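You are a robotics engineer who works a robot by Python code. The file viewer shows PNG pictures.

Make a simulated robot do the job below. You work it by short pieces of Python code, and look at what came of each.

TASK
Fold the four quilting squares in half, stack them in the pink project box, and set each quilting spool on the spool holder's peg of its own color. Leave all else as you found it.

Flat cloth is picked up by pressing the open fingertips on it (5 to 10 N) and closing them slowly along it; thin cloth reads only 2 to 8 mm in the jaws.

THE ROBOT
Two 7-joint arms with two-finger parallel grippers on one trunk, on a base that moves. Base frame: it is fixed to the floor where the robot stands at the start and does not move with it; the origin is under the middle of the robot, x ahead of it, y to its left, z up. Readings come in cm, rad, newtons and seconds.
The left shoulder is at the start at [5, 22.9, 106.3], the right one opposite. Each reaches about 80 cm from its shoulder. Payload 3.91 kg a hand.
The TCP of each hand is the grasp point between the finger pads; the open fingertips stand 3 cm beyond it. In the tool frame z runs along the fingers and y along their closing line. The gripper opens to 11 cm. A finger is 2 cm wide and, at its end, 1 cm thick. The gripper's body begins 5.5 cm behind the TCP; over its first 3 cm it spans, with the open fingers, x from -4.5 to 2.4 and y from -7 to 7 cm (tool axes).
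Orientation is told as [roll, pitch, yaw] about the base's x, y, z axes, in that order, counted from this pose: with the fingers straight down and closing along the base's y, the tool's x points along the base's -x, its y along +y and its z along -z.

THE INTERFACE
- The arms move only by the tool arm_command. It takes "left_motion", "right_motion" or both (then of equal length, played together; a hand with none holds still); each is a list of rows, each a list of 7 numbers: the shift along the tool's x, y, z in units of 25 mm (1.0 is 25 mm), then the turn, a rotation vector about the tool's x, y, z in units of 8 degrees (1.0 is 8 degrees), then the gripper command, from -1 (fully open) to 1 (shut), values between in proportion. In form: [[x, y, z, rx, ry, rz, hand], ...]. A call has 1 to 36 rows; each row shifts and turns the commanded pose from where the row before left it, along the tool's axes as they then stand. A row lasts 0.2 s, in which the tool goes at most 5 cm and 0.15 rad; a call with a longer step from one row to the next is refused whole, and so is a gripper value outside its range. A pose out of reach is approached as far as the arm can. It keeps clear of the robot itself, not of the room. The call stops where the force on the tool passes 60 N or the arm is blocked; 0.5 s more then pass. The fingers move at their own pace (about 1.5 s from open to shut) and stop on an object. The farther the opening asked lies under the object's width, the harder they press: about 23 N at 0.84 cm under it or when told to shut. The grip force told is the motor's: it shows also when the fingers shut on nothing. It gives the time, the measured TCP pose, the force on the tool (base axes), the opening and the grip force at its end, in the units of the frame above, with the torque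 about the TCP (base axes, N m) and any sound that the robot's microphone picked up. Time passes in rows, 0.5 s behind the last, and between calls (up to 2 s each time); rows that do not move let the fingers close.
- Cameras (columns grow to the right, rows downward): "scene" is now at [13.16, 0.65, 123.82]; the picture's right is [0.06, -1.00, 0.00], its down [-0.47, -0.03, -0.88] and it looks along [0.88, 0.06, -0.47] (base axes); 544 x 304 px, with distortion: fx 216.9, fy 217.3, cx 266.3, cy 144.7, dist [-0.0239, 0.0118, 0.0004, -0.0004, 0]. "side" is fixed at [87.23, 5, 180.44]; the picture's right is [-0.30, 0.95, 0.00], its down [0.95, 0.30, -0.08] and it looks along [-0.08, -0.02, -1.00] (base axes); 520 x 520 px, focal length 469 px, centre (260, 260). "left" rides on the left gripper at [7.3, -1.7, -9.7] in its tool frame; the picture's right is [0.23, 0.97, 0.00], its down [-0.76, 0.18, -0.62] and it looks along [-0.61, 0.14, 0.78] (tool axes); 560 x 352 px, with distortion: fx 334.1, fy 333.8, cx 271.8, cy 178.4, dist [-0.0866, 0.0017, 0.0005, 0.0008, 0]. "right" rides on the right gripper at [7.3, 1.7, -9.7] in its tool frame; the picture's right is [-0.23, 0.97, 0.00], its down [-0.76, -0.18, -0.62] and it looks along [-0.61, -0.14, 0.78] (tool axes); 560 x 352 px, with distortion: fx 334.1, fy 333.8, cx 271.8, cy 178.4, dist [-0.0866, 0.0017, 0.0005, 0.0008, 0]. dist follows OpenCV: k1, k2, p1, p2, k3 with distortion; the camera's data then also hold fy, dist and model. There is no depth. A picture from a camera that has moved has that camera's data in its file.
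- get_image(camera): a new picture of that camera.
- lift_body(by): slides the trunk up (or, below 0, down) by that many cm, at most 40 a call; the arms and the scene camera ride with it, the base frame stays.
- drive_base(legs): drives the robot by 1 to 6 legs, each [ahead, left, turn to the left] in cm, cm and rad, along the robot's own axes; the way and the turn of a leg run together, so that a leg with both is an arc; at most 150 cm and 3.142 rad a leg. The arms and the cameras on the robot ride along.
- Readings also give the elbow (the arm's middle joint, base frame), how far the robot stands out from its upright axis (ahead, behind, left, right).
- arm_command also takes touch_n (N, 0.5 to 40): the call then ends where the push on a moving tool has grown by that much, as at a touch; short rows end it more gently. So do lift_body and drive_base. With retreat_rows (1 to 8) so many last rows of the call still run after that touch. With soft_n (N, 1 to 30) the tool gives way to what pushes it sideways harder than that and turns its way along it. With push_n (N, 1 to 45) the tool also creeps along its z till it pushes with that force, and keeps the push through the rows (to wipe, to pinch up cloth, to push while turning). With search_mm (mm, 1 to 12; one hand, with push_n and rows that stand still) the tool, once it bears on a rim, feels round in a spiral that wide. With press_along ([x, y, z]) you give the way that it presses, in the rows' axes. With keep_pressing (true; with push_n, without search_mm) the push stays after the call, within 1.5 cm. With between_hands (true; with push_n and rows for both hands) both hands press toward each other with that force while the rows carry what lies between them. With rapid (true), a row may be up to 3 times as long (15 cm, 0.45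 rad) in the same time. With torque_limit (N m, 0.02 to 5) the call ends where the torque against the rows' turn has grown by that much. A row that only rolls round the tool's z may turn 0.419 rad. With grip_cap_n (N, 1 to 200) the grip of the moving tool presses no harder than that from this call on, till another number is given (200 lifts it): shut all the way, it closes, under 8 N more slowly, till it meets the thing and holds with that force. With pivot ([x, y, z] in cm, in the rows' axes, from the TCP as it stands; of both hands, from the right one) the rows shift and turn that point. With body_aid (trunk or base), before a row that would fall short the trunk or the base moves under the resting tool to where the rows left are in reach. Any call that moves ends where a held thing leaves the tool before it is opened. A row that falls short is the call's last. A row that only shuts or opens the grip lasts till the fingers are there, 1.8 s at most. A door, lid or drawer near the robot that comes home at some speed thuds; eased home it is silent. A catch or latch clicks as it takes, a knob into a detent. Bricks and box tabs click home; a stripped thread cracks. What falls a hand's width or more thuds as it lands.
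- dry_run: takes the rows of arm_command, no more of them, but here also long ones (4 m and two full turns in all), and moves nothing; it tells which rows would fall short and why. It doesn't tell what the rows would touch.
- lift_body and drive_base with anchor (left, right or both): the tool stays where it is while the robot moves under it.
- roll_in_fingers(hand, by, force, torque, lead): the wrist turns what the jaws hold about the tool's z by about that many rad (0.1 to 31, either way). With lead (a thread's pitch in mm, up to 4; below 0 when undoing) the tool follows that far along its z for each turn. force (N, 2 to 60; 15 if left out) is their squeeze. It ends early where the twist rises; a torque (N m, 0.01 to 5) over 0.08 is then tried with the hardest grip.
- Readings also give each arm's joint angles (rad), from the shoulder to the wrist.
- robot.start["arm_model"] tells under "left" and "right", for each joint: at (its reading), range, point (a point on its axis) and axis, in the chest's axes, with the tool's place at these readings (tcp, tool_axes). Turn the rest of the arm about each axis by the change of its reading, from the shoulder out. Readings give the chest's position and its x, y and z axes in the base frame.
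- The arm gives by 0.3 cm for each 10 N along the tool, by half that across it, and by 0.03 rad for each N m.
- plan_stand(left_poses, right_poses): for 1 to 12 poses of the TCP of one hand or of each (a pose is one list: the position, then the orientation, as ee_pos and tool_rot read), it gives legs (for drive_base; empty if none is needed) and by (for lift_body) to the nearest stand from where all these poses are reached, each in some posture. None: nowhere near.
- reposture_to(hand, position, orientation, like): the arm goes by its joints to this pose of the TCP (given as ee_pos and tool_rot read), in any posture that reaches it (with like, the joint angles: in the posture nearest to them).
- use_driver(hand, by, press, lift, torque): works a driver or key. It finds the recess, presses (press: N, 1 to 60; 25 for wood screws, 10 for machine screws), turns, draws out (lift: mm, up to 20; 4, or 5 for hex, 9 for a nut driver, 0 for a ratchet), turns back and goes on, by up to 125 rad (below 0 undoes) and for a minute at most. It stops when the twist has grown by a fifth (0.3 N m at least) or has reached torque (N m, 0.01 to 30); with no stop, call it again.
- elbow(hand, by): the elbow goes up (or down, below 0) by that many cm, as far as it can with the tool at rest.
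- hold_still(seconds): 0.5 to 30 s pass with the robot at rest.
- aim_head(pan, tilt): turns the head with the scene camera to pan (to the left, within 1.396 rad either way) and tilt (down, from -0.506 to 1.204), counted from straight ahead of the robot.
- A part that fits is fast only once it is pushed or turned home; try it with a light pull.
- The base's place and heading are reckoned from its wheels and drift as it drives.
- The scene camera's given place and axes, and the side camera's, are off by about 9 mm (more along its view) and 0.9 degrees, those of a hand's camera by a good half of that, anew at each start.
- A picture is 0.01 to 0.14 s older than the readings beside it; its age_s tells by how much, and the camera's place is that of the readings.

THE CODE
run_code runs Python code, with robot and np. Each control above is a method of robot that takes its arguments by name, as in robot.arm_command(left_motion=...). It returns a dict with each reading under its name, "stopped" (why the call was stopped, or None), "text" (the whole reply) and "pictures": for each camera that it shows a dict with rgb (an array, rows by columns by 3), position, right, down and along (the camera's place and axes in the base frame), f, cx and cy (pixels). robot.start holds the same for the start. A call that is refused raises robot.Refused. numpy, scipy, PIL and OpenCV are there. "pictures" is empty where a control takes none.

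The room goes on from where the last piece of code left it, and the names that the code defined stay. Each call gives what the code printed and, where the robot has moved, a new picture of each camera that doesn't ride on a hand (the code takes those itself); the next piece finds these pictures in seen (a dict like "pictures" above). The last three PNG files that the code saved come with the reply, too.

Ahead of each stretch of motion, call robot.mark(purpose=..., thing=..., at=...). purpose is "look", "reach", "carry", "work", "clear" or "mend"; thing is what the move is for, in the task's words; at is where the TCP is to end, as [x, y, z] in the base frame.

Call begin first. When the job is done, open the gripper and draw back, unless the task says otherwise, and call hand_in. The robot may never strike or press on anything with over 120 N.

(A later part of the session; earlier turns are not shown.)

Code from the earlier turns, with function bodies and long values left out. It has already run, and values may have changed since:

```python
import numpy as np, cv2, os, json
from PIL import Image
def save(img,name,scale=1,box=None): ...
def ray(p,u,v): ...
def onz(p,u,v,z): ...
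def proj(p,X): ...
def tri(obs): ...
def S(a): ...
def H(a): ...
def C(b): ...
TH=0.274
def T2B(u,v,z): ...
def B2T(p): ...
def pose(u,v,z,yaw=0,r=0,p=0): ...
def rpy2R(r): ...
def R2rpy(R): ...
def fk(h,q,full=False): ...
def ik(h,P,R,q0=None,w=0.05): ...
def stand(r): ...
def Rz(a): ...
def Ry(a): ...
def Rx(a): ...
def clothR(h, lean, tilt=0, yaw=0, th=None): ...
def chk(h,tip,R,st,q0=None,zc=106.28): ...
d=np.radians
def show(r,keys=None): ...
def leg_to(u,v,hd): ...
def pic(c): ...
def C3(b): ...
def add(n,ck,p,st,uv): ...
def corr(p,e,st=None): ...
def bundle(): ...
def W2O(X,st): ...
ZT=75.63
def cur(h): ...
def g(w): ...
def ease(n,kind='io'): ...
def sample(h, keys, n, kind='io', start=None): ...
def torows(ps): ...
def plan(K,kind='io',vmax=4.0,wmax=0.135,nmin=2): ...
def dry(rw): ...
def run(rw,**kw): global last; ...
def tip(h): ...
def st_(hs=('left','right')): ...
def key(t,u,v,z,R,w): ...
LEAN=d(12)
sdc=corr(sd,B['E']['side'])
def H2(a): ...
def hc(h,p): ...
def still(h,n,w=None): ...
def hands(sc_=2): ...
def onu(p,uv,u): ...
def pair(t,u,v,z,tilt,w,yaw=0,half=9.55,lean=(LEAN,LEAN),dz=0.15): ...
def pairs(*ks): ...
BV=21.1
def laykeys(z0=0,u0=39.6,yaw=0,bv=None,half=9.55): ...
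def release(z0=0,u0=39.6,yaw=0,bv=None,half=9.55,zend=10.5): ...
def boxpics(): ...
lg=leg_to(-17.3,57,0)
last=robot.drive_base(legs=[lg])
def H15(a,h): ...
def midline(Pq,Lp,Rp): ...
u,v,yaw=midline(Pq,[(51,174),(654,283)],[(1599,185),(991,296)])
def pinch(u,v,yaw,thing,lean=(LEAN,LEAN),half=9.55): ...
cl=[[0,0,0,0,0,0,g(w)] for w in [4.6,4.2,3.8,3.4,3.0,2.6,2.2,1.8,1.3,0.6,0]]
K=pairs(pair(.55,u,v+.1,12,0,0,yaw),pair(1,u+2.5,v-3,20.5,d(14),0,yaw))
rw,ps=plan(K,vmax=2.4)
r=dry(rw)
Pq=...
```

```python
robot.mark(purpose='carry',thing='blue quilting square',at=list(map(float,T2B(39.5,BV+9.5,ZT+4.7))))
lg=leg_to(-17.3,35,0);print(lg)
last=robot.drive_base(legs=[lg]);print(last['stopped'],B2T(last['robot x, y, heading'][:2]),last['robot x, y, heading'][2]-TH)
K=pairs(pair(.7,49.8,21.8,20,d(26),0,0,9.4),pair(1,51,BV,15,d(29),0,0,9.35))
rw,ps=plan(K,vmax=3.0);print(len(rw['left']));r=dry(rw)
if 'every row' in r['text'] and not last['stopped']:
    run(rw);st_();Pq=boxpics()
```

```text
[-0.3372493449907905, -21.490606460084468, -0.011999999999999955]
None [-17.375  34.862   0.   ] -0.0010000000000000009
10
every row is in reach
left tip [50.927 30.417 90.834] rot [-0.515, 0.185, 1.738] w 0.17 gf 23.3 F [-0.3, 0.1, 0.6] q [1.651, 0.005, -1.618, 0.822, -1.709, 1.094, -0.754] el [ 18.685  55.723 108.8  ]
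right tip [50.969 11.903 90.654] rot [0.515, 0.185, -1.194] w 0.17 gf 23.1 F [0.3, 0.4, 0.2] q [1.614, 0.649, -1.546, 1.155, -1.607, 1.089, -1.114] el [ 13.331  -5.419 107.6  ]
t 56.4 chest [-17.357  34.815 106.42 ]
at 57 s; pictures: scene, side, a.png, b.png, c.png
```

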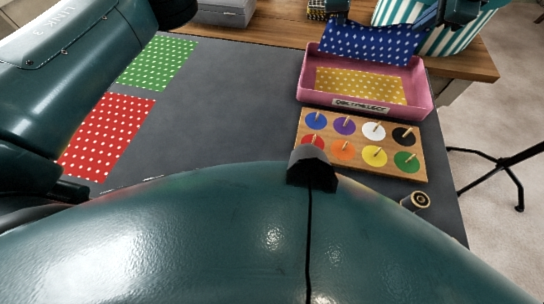

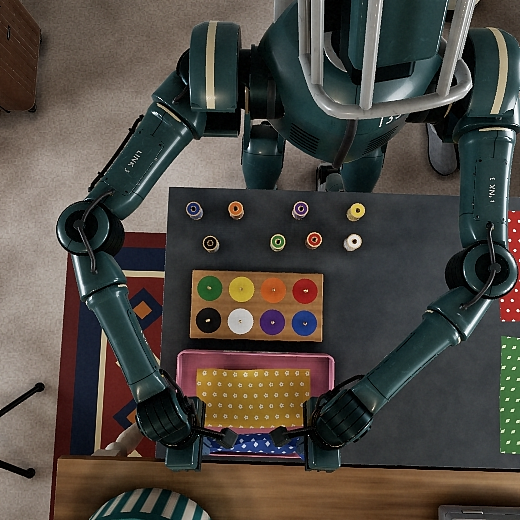

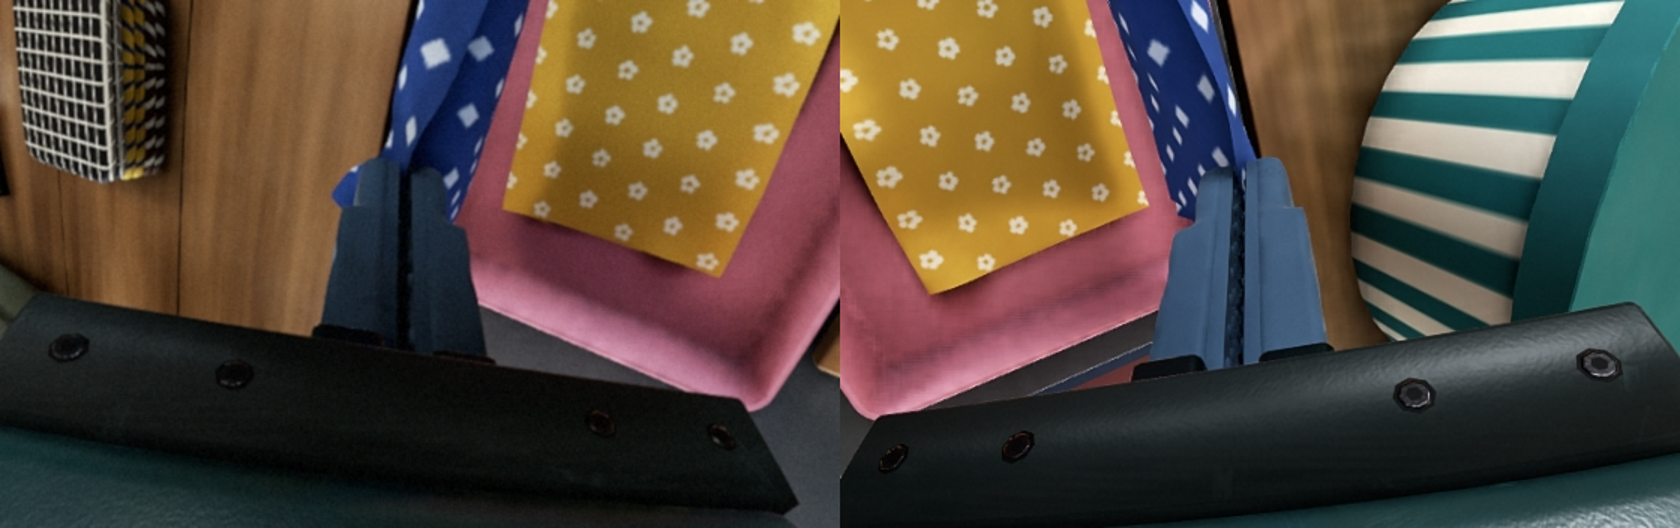

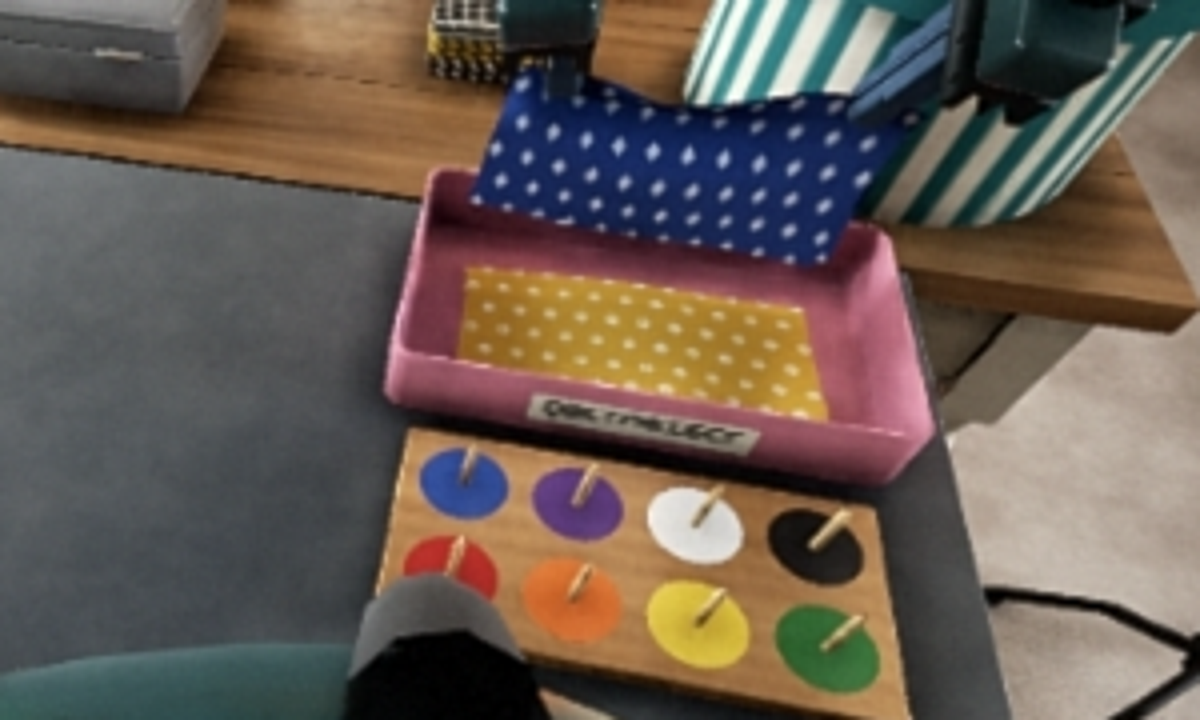

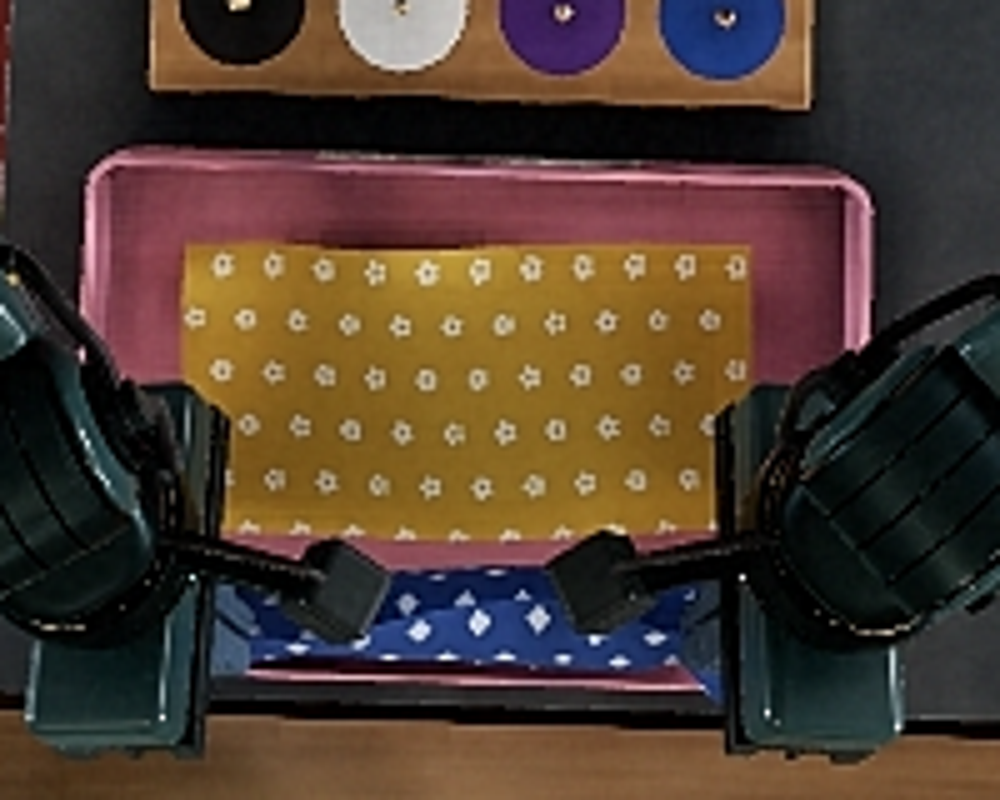

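```python
def laykeys(z0=0,u0=39.6,yaw=0,bv=None,half=9.55):
    bv=BV if bv is None else bv
    return pairs(pair(.17,u0+10.2,bv,z0+11.8,d(27),0,yaw,half),pair(.55,u0+5.7,bv,z0+7.3,d(22),0,yaw,half),pair(1,u0,bv,z0+1.5,d(15),0,yaw,half))
rw,ps=plan(laykeys(.4,half=9.5),vmax=1.6);print(len(rw['left']));r=dry(rw)
if 'every row' in r['text']:
    run(rw);st_();Pq=boxpics()
```

```text
15
every row is in reach
left tip [39.637 30.554 77.772] rot [-0.274, 0.204, 1.794] w 0.17 gf 22.7 F [0.1, -1.2, 2.1] q [1.489, 0.157, -1.712, 1.237, -1.751, 1.091, -0.452] el [ 18.549  60.415 103.59 ]
right tip [39.594 11.599 77.506] rot [0.267, 0.203, -1.239] w 0.17 gf 23.4 F [-0.2, 1.5, 0.2] q [1.461, 0.831, -1.665, 1.496, -1.625, 1.058, -0.934] el [  9.727  -9.777 103.79 ]
t 59.9 chest [-17.376  34.821 106.44 ]
at 60 s; pictures: scene, side, a.png, b.png, c.png
```

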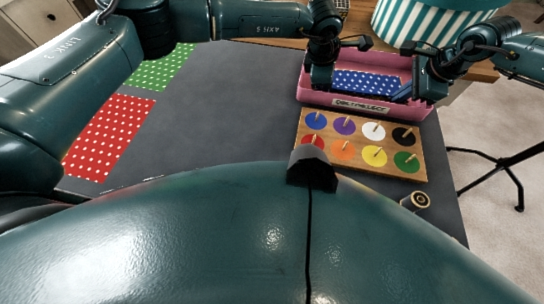

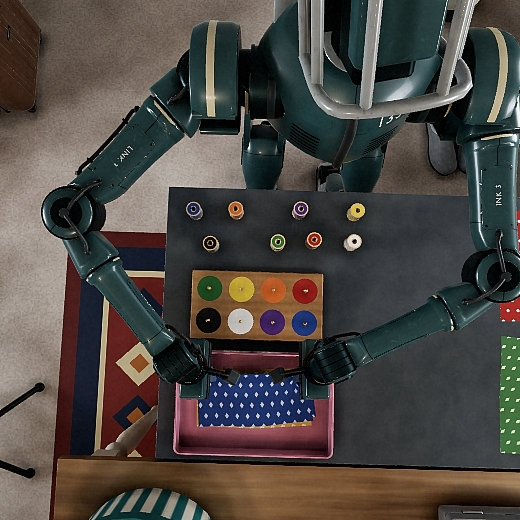

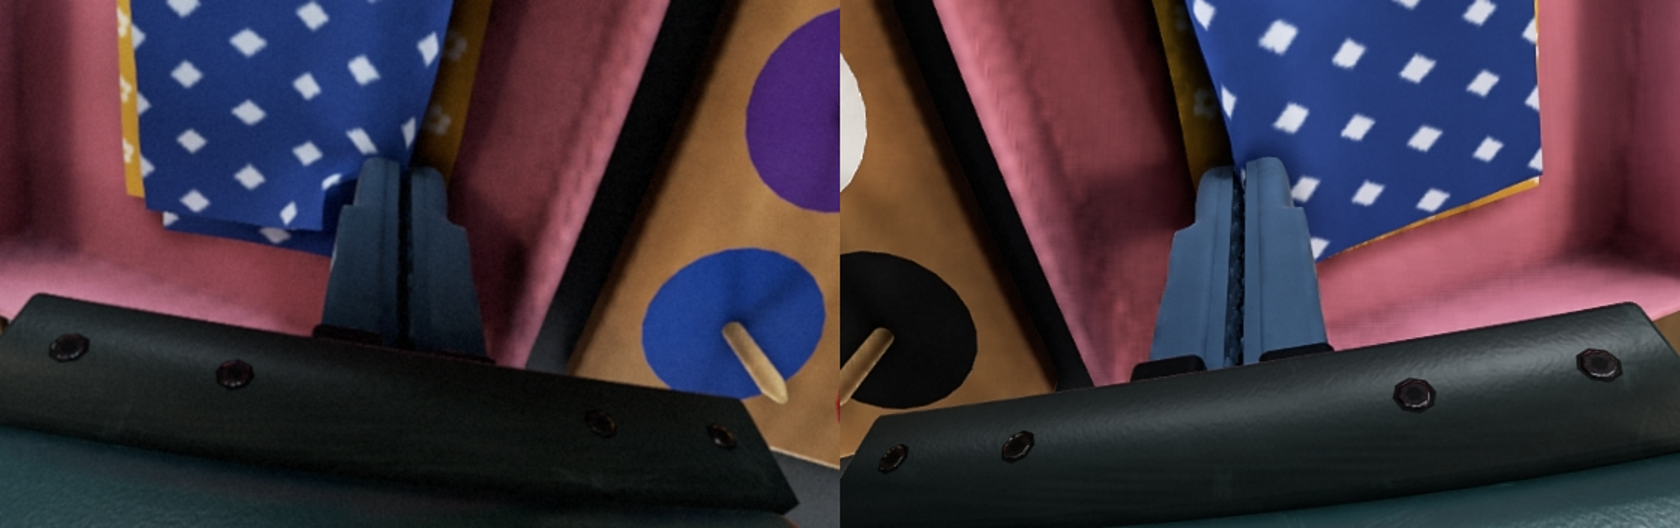

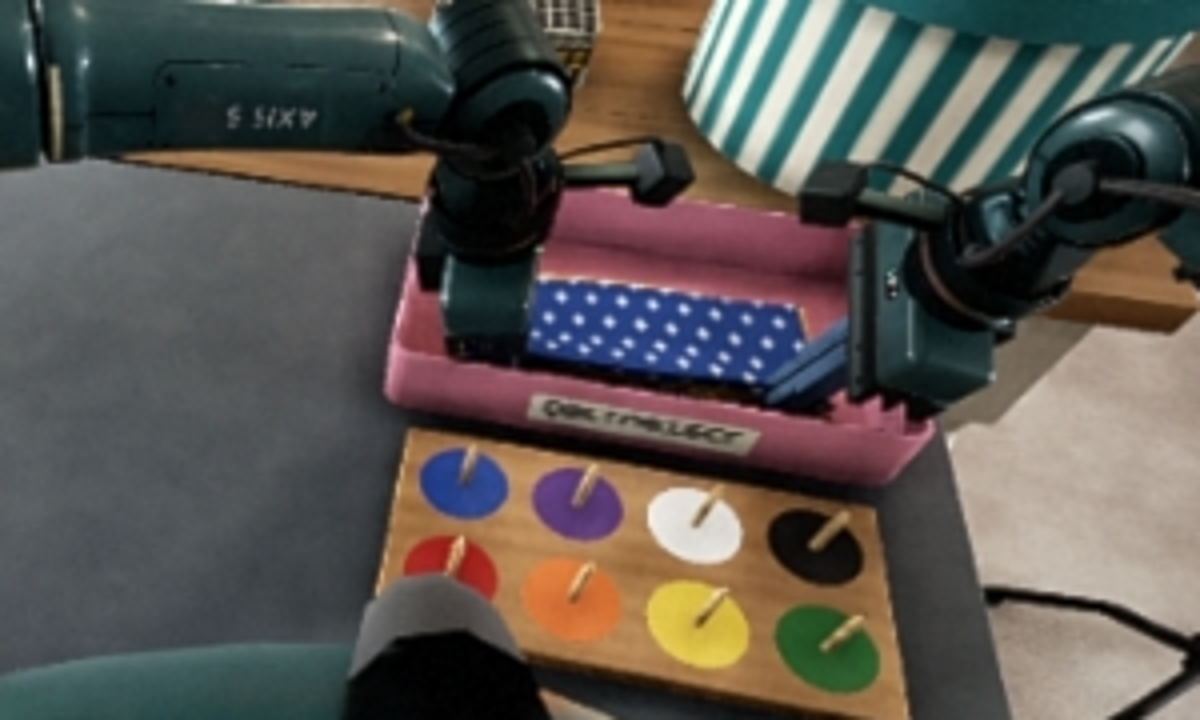

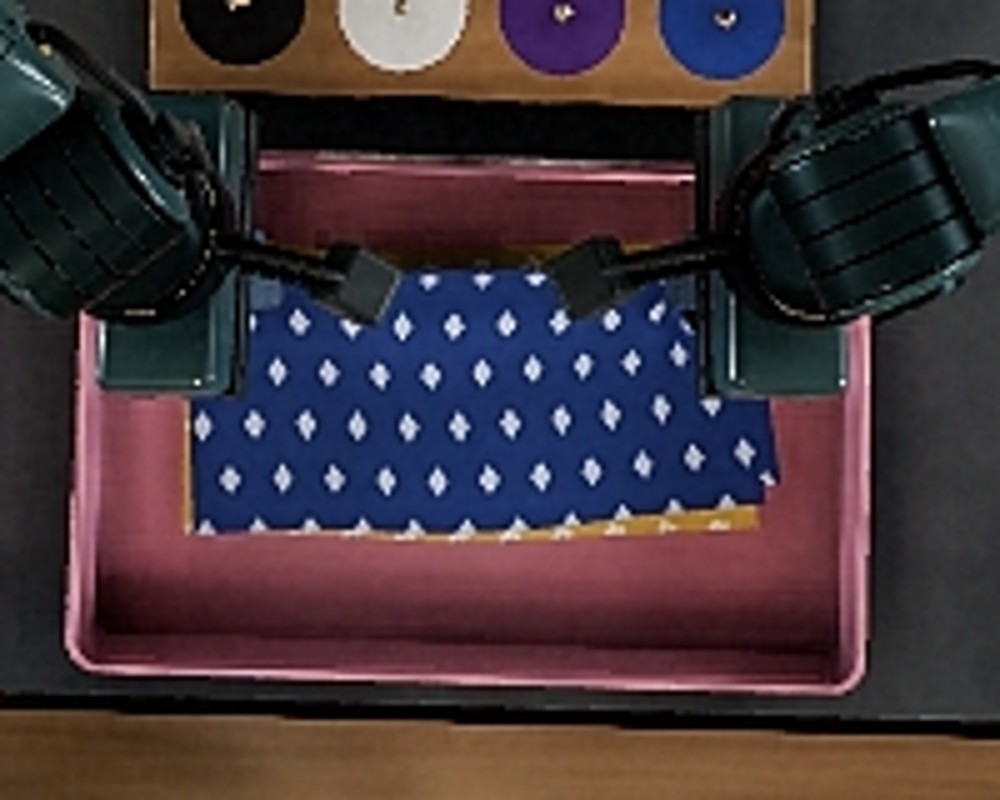

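```python
release(.4,half=9.5);st_();Pq=boxpics()
```

```text
left tip [41.125 30.591 86.246] rot [-0.031, 0.208, 1.838] w 5.0 gf 0.1 F [0.0, 0.1, 0.2] q [1.59, 0.01, -1.559, 0.836, -1.445, 1.419, -0.754] el [ 18.729  55.918 107.11 ]
right tip [41.131 11.643 86.193] rot [0.033, 0.203, -1.288] w 5.08 gf 0.0 F [0.0, -0.1, -0.1] q [1.607, 0.658, -1.592, 1.168, -1.382, 1.457, -1.079] el [ 13.202  -5.581 107.28 ]
t 62.9 chest [-17.357  34.815 106.44 ]
at 63 s; pictures: scene, side, a.png, b.png, c.png
```

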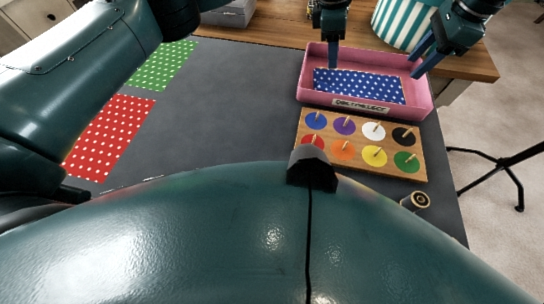

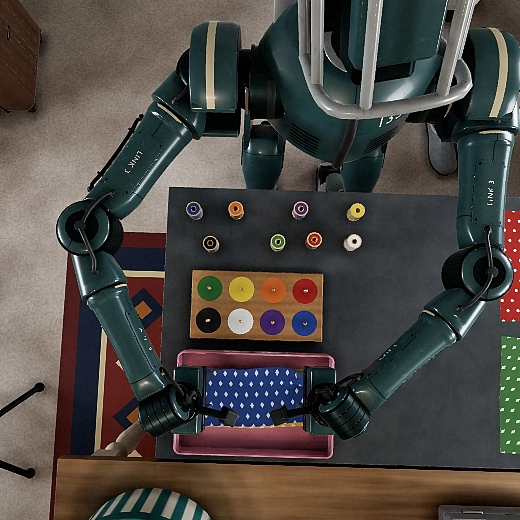

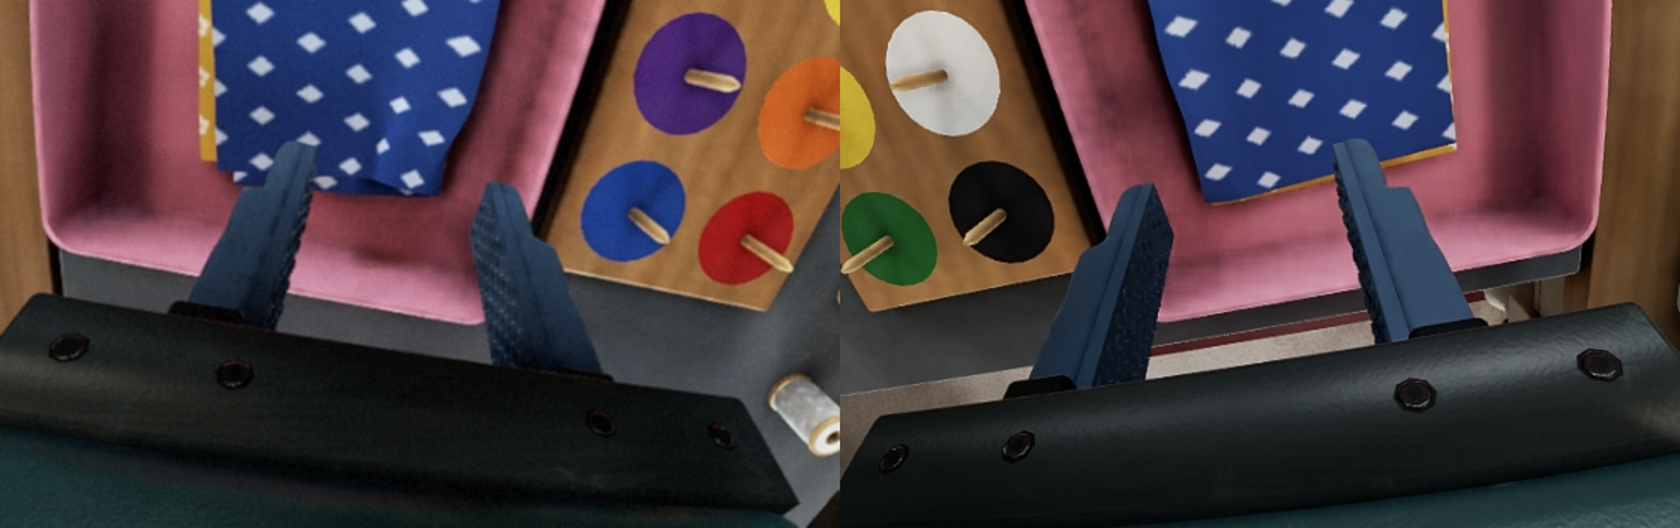

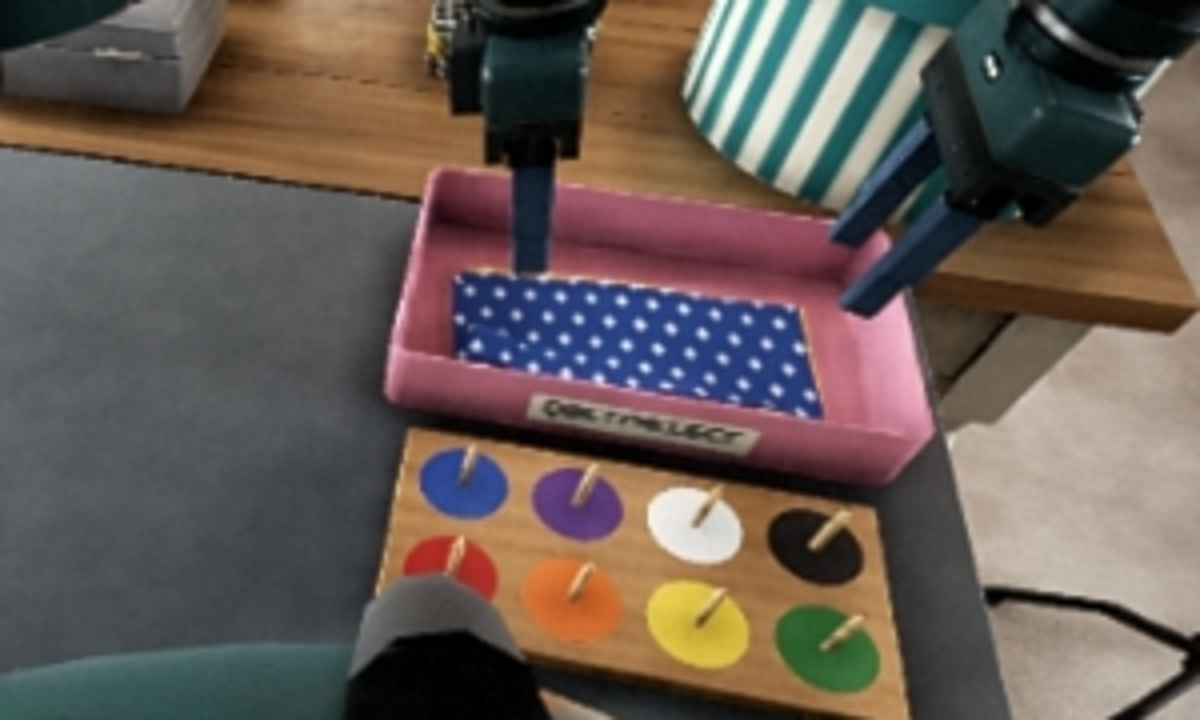

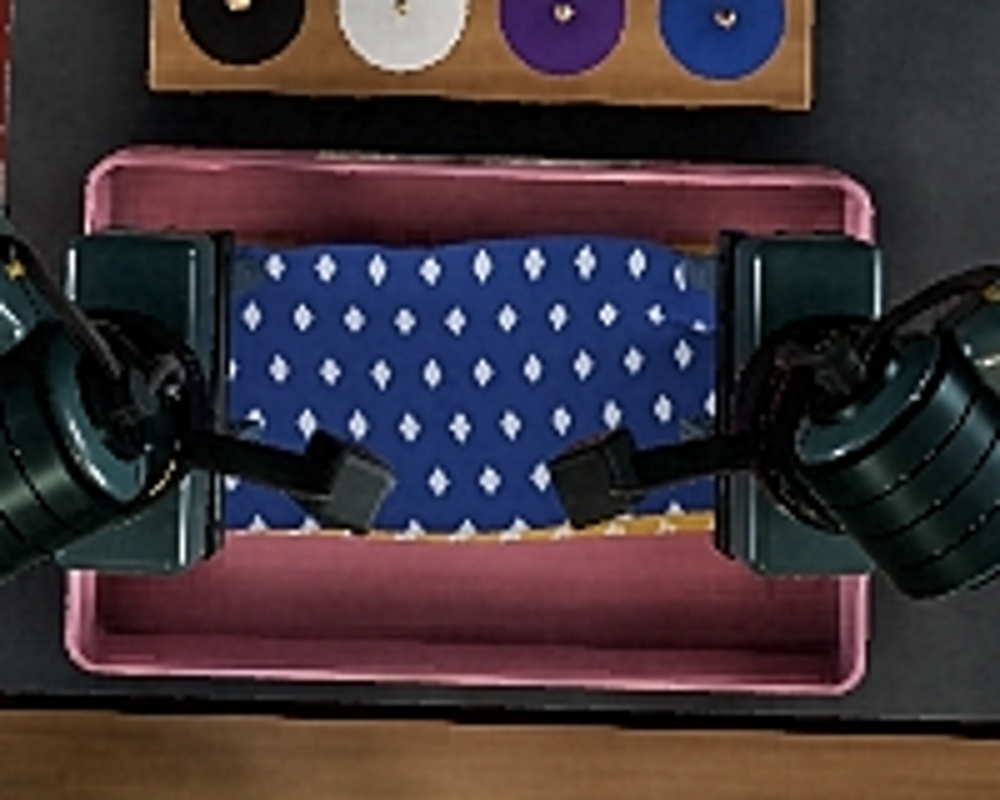

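```python
save(Pq['left']['rgb'],'a.png',5,(110,0,360,160))
save(pic('scene')['rgb'],'b.png',10,(300,55,370,100))
for n,st,(u_,v_,z),ln,hf in [('red',(-17,61,0),(14.5,87.8,76),(12,12),9.55),('green',(-16,63,.15),(42.7,87.5,76),(12,12),9.55),('green',(-16,64,.15),(42.7,87.5,76),(6,18),9.55),('green',(-15.5,65,.12),(42.7,87.5,76),(8,16),9.55),('green',(-15.5,66,.15),(42.7,87.5,76),(12,12),9.55)]:
    for h,sg,l in(('left',1,ln[0]),('right',-1,ln[1])):
        print(n,st,h,*chk(h,T2B(u_,v_+sg*hf,z),clothR(h,d(l),0),st,zc=106.4),chk(h,T2B(u_,v_+sg*hf,z),clothR(h,d(l),0),st,zc=100)[2])
```

```text
red (-17, 61, 0) left [ 1.622  1.611 -1.937  2.123 -1.549  1.204 -1.096] 0.0 33.3 105.7 32.2
red (-17, 61, 0) right [ 1.228 -0.118 -1.554  1.607 -1.939  1.431  0.14 ] 0.0 45.2 96.2 44.4
green (-16, 63, 0.15) left [ 1.454  0.375 -1.695  0.544 -1.271  1.392 -1.591] 0.0 59.8 102.7 59.2
green (-16, 63, 0.15) right [ 1.419 -0.203 -1.612  0.431 -1.471  1.285 -0.812] 0.0 60.4 101.8 59.8
green (-16, 64, 0.15) left [ 1.483  0.374 -1.752  0.657 -1.345  1.364 -1.463] 0.0 59.0 103.4 58.5
green (-16, 64, 0.15) right [ 1.401 -0.036 -1.582  0.676 -1.458  1.2   -0.756] 0.0 58.9 101.2 58.2
green (-15.5, 65, 0.12) left [ 1.49   0.469 -1.754  0.79  -1.326  1.339 -1.405] 0.0 57.9 103.7 57.3
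green (-15.5, 65, 0.12) right [ 1.408 -0.07  -1.594  0.665 -1.47   1.227 -0.754] 0.0 59.0 101.4 58.3
green (-15.5, 66, 0.15) left [ 1.468  0.404 -1.716  0.702 -1.278  1.352 -1.467] 0.0 58.7 103.1 58.0
green (-15.5, 66, 0.15) right [ 1.423 -0.021 -1.614  0.723 -1.504  1.271 -0.698] 0.0 58.5 101.8 57.8
at 63 s; pictures: a.png, b.png
```

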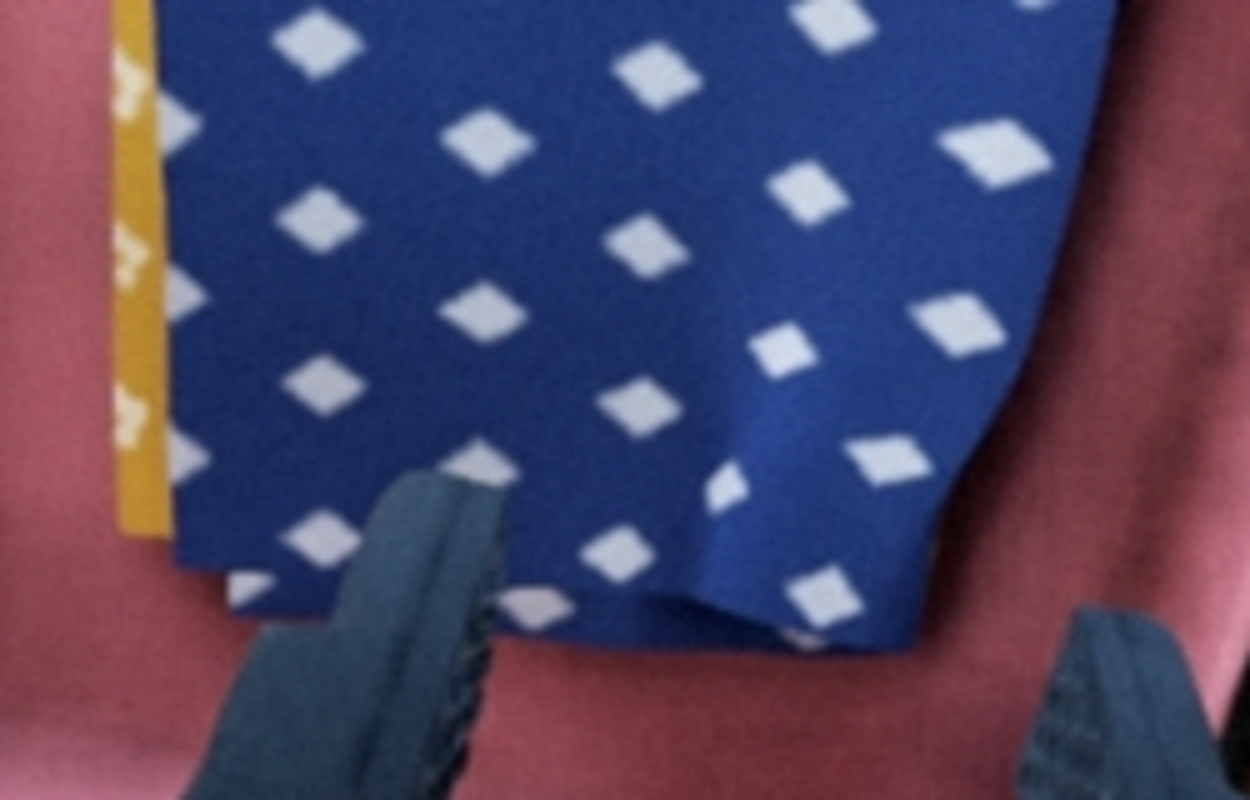

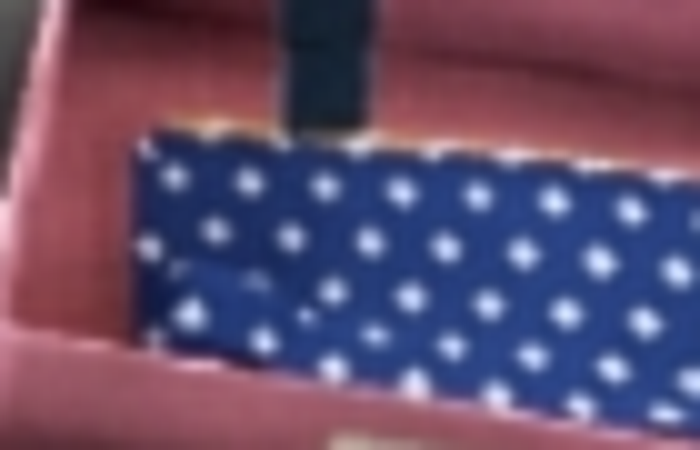

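```python
fs=sorted(os.listdir('pics'));print(len(fs),fs[:12],fs[-6:])
im=Image.open('pics/'+fs[-1]);print(im.info)
```

```text
176 ['000_left.json', '000_left.png', '000_right.json', '000_right.png', '000_scene.json', '000_scene.png', '000_side.json', '000_side.png', '001_scene.json', '001_scene.png', '001_side.json', '001_side.png'] ['112_scene.json', '112_scene.png', '112_side.json', '112_side.png', '113_scene.json', '113_scene.png']
{}
at 63 s; pictures: none, as the robot has not moved
```

```python
def load(n):
    j=json.load(open('pics/'+n+'.json'));j['rgb']=np.array(Image.open('pics/'+n+'.png').convert('RGB'));return j
for f in fs:
    if f.endswith('left.json') or f.endswith('right.json'):
        j=json.load(open('pics/'+f));print(f,B2T(j['position']))
print([f for f in fs if f.endswith('scene.png')])
```

```text
000_left.json [-26.556  45.991 103.93 ]
000_right.json [-32.713  19.873 109.74 ]
027_left.json [ 13.266  48.011 103.93 ]
028_right.json [ 14.104  21.132 109.73 ]
034_left.json [15.589 64.259 93.57 ]
035_right.json [15.342 54.252 93.66 ]
041_left.json [15.11  64.071 90.21 ]
042_right.json [14.784 54.004 90.18 ]
047_left.json [ 15.14   64.177 106.32 ]
048_right.json [ 14.863  54.211 106.11 ]
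055_left.json [ 45.756  26.238 103.31 ]
056_right.json [ 45.766  15.962 103.18 ]
062_left.json [37.492 26.068 91.13 ]
063_right.json [37.667 15.974 91.08 ]
068_left.json [ 42.186  26.099 100.22 ]
069_right.json [ 42.481  16.21  100.1  ]
076_left.json [44.028 64.139 93.69 ]
077_right.json [44.396 54.178 93.67 ]
082_left.json [43.962 63.981 90.32 ]
083_right.json [44.533 53.963 90.1  ]
088_left.json [ 43.364  60.742 109.76 ]
089_right.json [ 43.573  50.805 109.73 ]
095_left.json [ 45.505  25.935 103.84 ]
096_right.json [ 45.826  16.36  103.75 ]
102_left.json [37.479 26.02  91.62 ]
103_right.json [37.753 16.095 91.48 ]
108_left.json [ 42.278  26.021 100.17 ]
109_right.json [ 42.489  16.239 100.2  ]
['000_scene.png', '001_scene.png', '007_scene.png', '023_scene.png', '026_scene.png', '029_scene.png', '032_scene.png', '036_scene.png', '039_scene.png', '043_scene.png', '045_scene.png', '049_scene.png', '051_scene.png', '052_scene.png', '057_scene.png', '059_scene.png', '064_scene.png', '066_scene.png', '070_scene.png', '072_scene.png', '078_scene.png', '084_scene.png', '085_scene.png', '090_scene.png', '091_scene.png', '097_scene.png', '099_scene.png', '104_scene.png', '106_scene.png', '110_scene.png', '112_scene.png', '113_scene.png']
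at 63 s; pictures: none, as the robot has not moved
```

```python
A=load('047_left');Bq=load('091_scene');Cq=load('034_left');D=load('000_left')
for z in(0,30,45,60,75):
    print(z,'047',B2T(onz(A,552/1.5,360/1.5,z))[:2],B2T(onz(A,838/1.5,385/1.5,z))[:2],'scene',B2T(onz(Bq,62,127,z))[:2],B2T(onz(Bq,105,136,z))[:2],'cream',B2T(onz(A,800/1.5,260/1.5,z))[:2],B2T(onz(sdc,466,4,z))[:2])
save(Bq['rgb'],'a.png',4,(0,0,272,240));save(A['rgb'],'b.png',4,(300,60,560,330))
```

```text
0 047 [-43.024 137.672] [-140.297  135.771] scene [ 53.259 216.541] [ 52.619 182.294] cream [-100.67    97.979] [-99.421 103.814]
30 047 [-26.612 116.934] [-96.438 115.57 ] scene [ 38.165 176.689] [ 37.686 151.056] cream [-67.992  88.441] [-78.847  90.127]
45 047 [-18.406 106.565] [-74.508 105.469] scene [ 30.618 156.763] [ 30.219 135.438] cream [-51.653  83.672] [-68.56   83.284]
60 047 [-10.2    96.196] [-52.579  95.368] scene [ 23.071 136.837] [ 22.753 119.819] cream [-35.314  78.904] [-58.273  76.44 ]
75 047 [-1.994 85.828] [-30.649  85.268] scene [ 15.524 116.912] [ 15.286 104.2  ] cream [-18.975  74.135] [-47.986  69.597]
at 63 s; pictures: a.png, b.png
```

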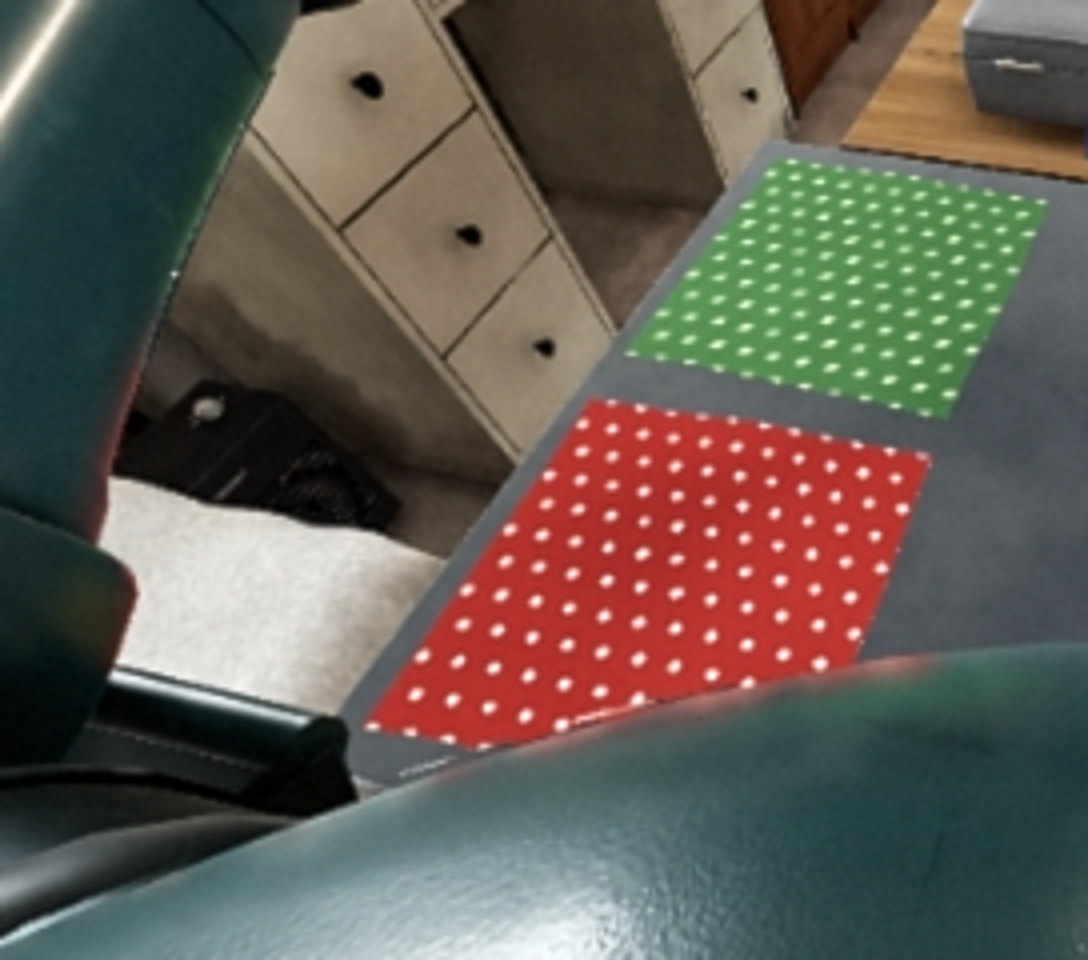

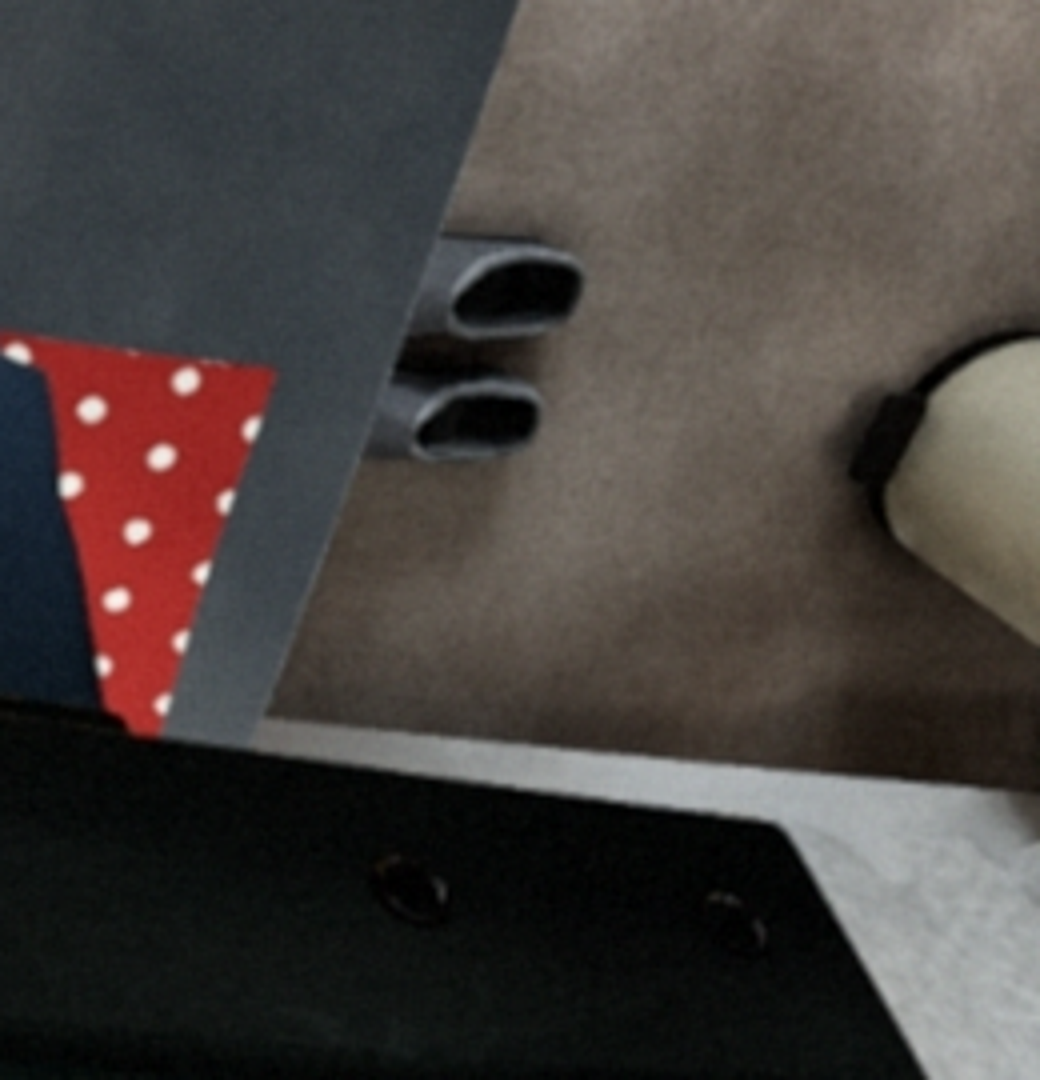

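```python
robot.mark(purpose='reach',thing='red quilting square',at=list(map(float,T2B(13.5,97.4,ZT+3))))
lg=leg_to(-17.3,61.5,0);print(lg)
last=robot.drive_base(legs=[lg]);print(last['stopped'],B2T(last['robot x, y, heading'][:2]),last['robot x, y, heading'][2]-TH)
K=pairs(pair(.85,15.2,85.8,8,0,5,.02),pair(1,13.6,87.8,4,0,5,.02))
rw,ps=plan(K,vmax=4.8);print(len(rw['left']));r=dry(rw)
if 'every row' in r['text'] and not last['stopped']:
    run(rw);st_();Pq=hands()
```

```text
[-0.0505627686638401, 26.577073184349818, -0.0020000000000000018]
None [-17.693  60.452   0.   ] -0.0040000000000000036
20
every row is in reach
left tip [13.447 97.398 79.773] rot [-0.002, 0.206, 1.861] w 5.0 gf 0.1 F [0.1, 0.2, 0.4] q [1.428, 1.663, -1.623, 2.169, -1.485, 1.302, -1.08] el [-13.354 114.692 106.51 ]
right tip [13.8   78.305 79.577] rot [-0.004, 0.211, -1.278] w 5.08 gf 0.0 F [0.2, -0.3, 0.1] q [1.539, -0.141, -1.714, 1.625, -1.648, 1.225, 0.188] el [ 17.909  44.203 105.19 ]
t 70.4 chest [-17.504  60.753 106.49 ]
at 70 s; pictures: scene, side, a.png
```

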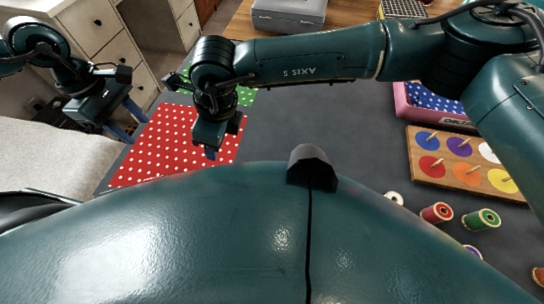

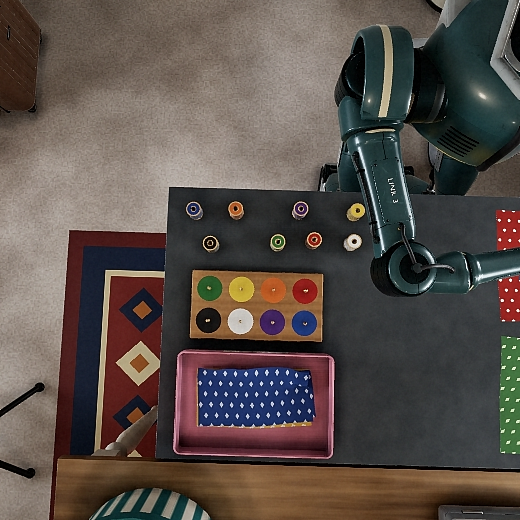

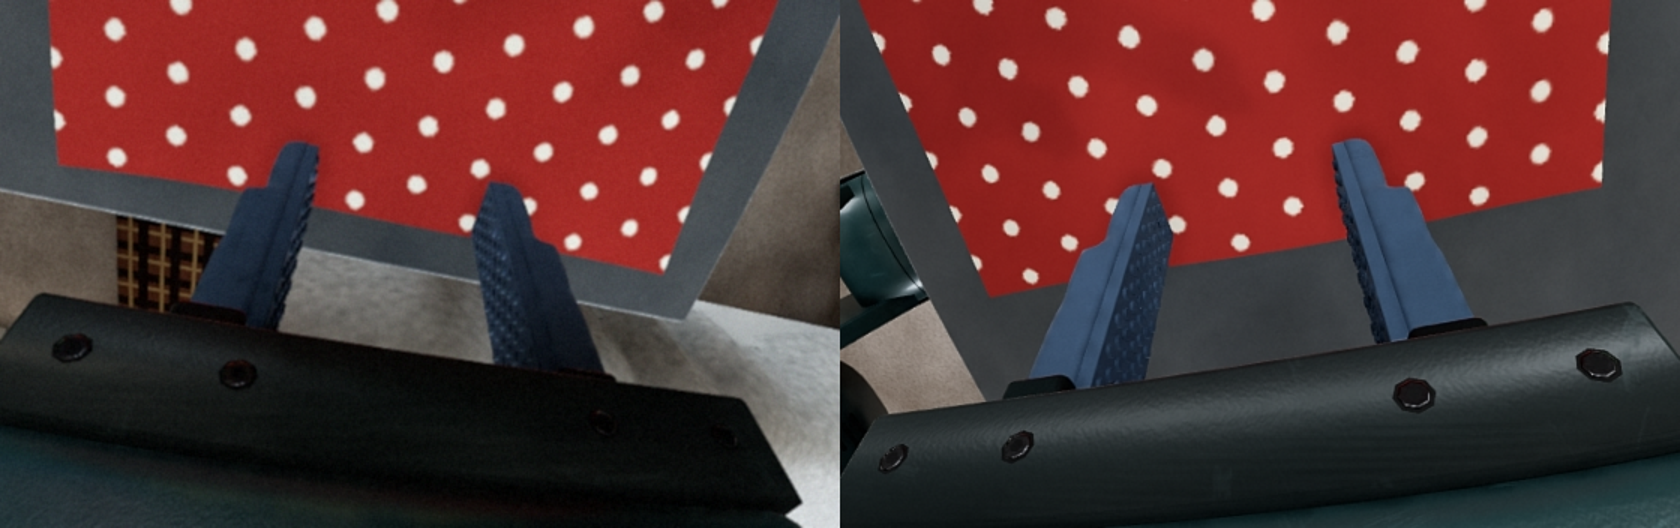

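```python
u,v,yaw=midline(Pq,[(59,164),(666,274)],[(1602,187),(990,298)]);print(u,v,yaw)
if abs(u-13.6)<1.5 and abs(v-87.8)<1.5:
    pinch(u,v+.1,yaw,'red quilting square');Pq=hands()
    save(pic('scene')['rgb'],'b.png',4,(40,40,340,220))
```

```text
left [array([ 25.907, 100.28 ,  75.73 ]), array([ 0.716, 99.855, 75.73 ])] [ 13.311 100.068  75.73 ] 25.19393705347796
right [array([26.342, 74.843, 75.73 ]), array([ 1.145, 74.284, 75.73 ])] [13.744 74.563 75.73 ] 25.203292041176134
13.527654892112963 87.31545665876382 0.016954961100728916
left tip [13.38  96.953 76.367] rot [0.002, 0.211, 1.866] w 4.97 gf 0.1 F [-1.5, 0.5, 7.7] q [1.354, 1.628, -1.676, 2.147, -1.546, 1.19, -1.072] el [-12.32  114.713 106.3  ]
right tip [13.706 77.81  76.115] rot [0.0, 0.209, -1.278] w 5.04 gf 0.1 F [1.1, -0.6, 8.1] q [1.484, -0.138, -1.777, 1.616, -1.707, 1.175, 0.194] el [ 17.785  44.02  103.5  ]
t 72.8 chest [-17.554  60.725 106.51 ]
[0.05, -0.06, 0.02] [-0.11, 0.2, 0.04]
left tip [13.319 96.884 76.348] rot [-0.002, 0.213, 1.861] w 0.17 gf 19.6 F [-0.9, 0.2, 7.7] q [1.351, 1.63, -1.672, 2.15, -1.546, 1.187, -1.075] el [-12.426 114.743 106.29 ]
right tip [13.775 77.859 76.118] rot [0.002, 0.214, -1.281] w 0.17 gf 18.5 F [-0.2, -0.4, 8.2] q [1.484, -0.136, -1.777, 1.618, -1.712, 1.173, 0.197] el [ 17.79   44.039 103.39 ]
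t 77.4 chest [-17.563  60.728 106.5  ]
at 77 s; pictures: scene, side, a.png, b.png
```

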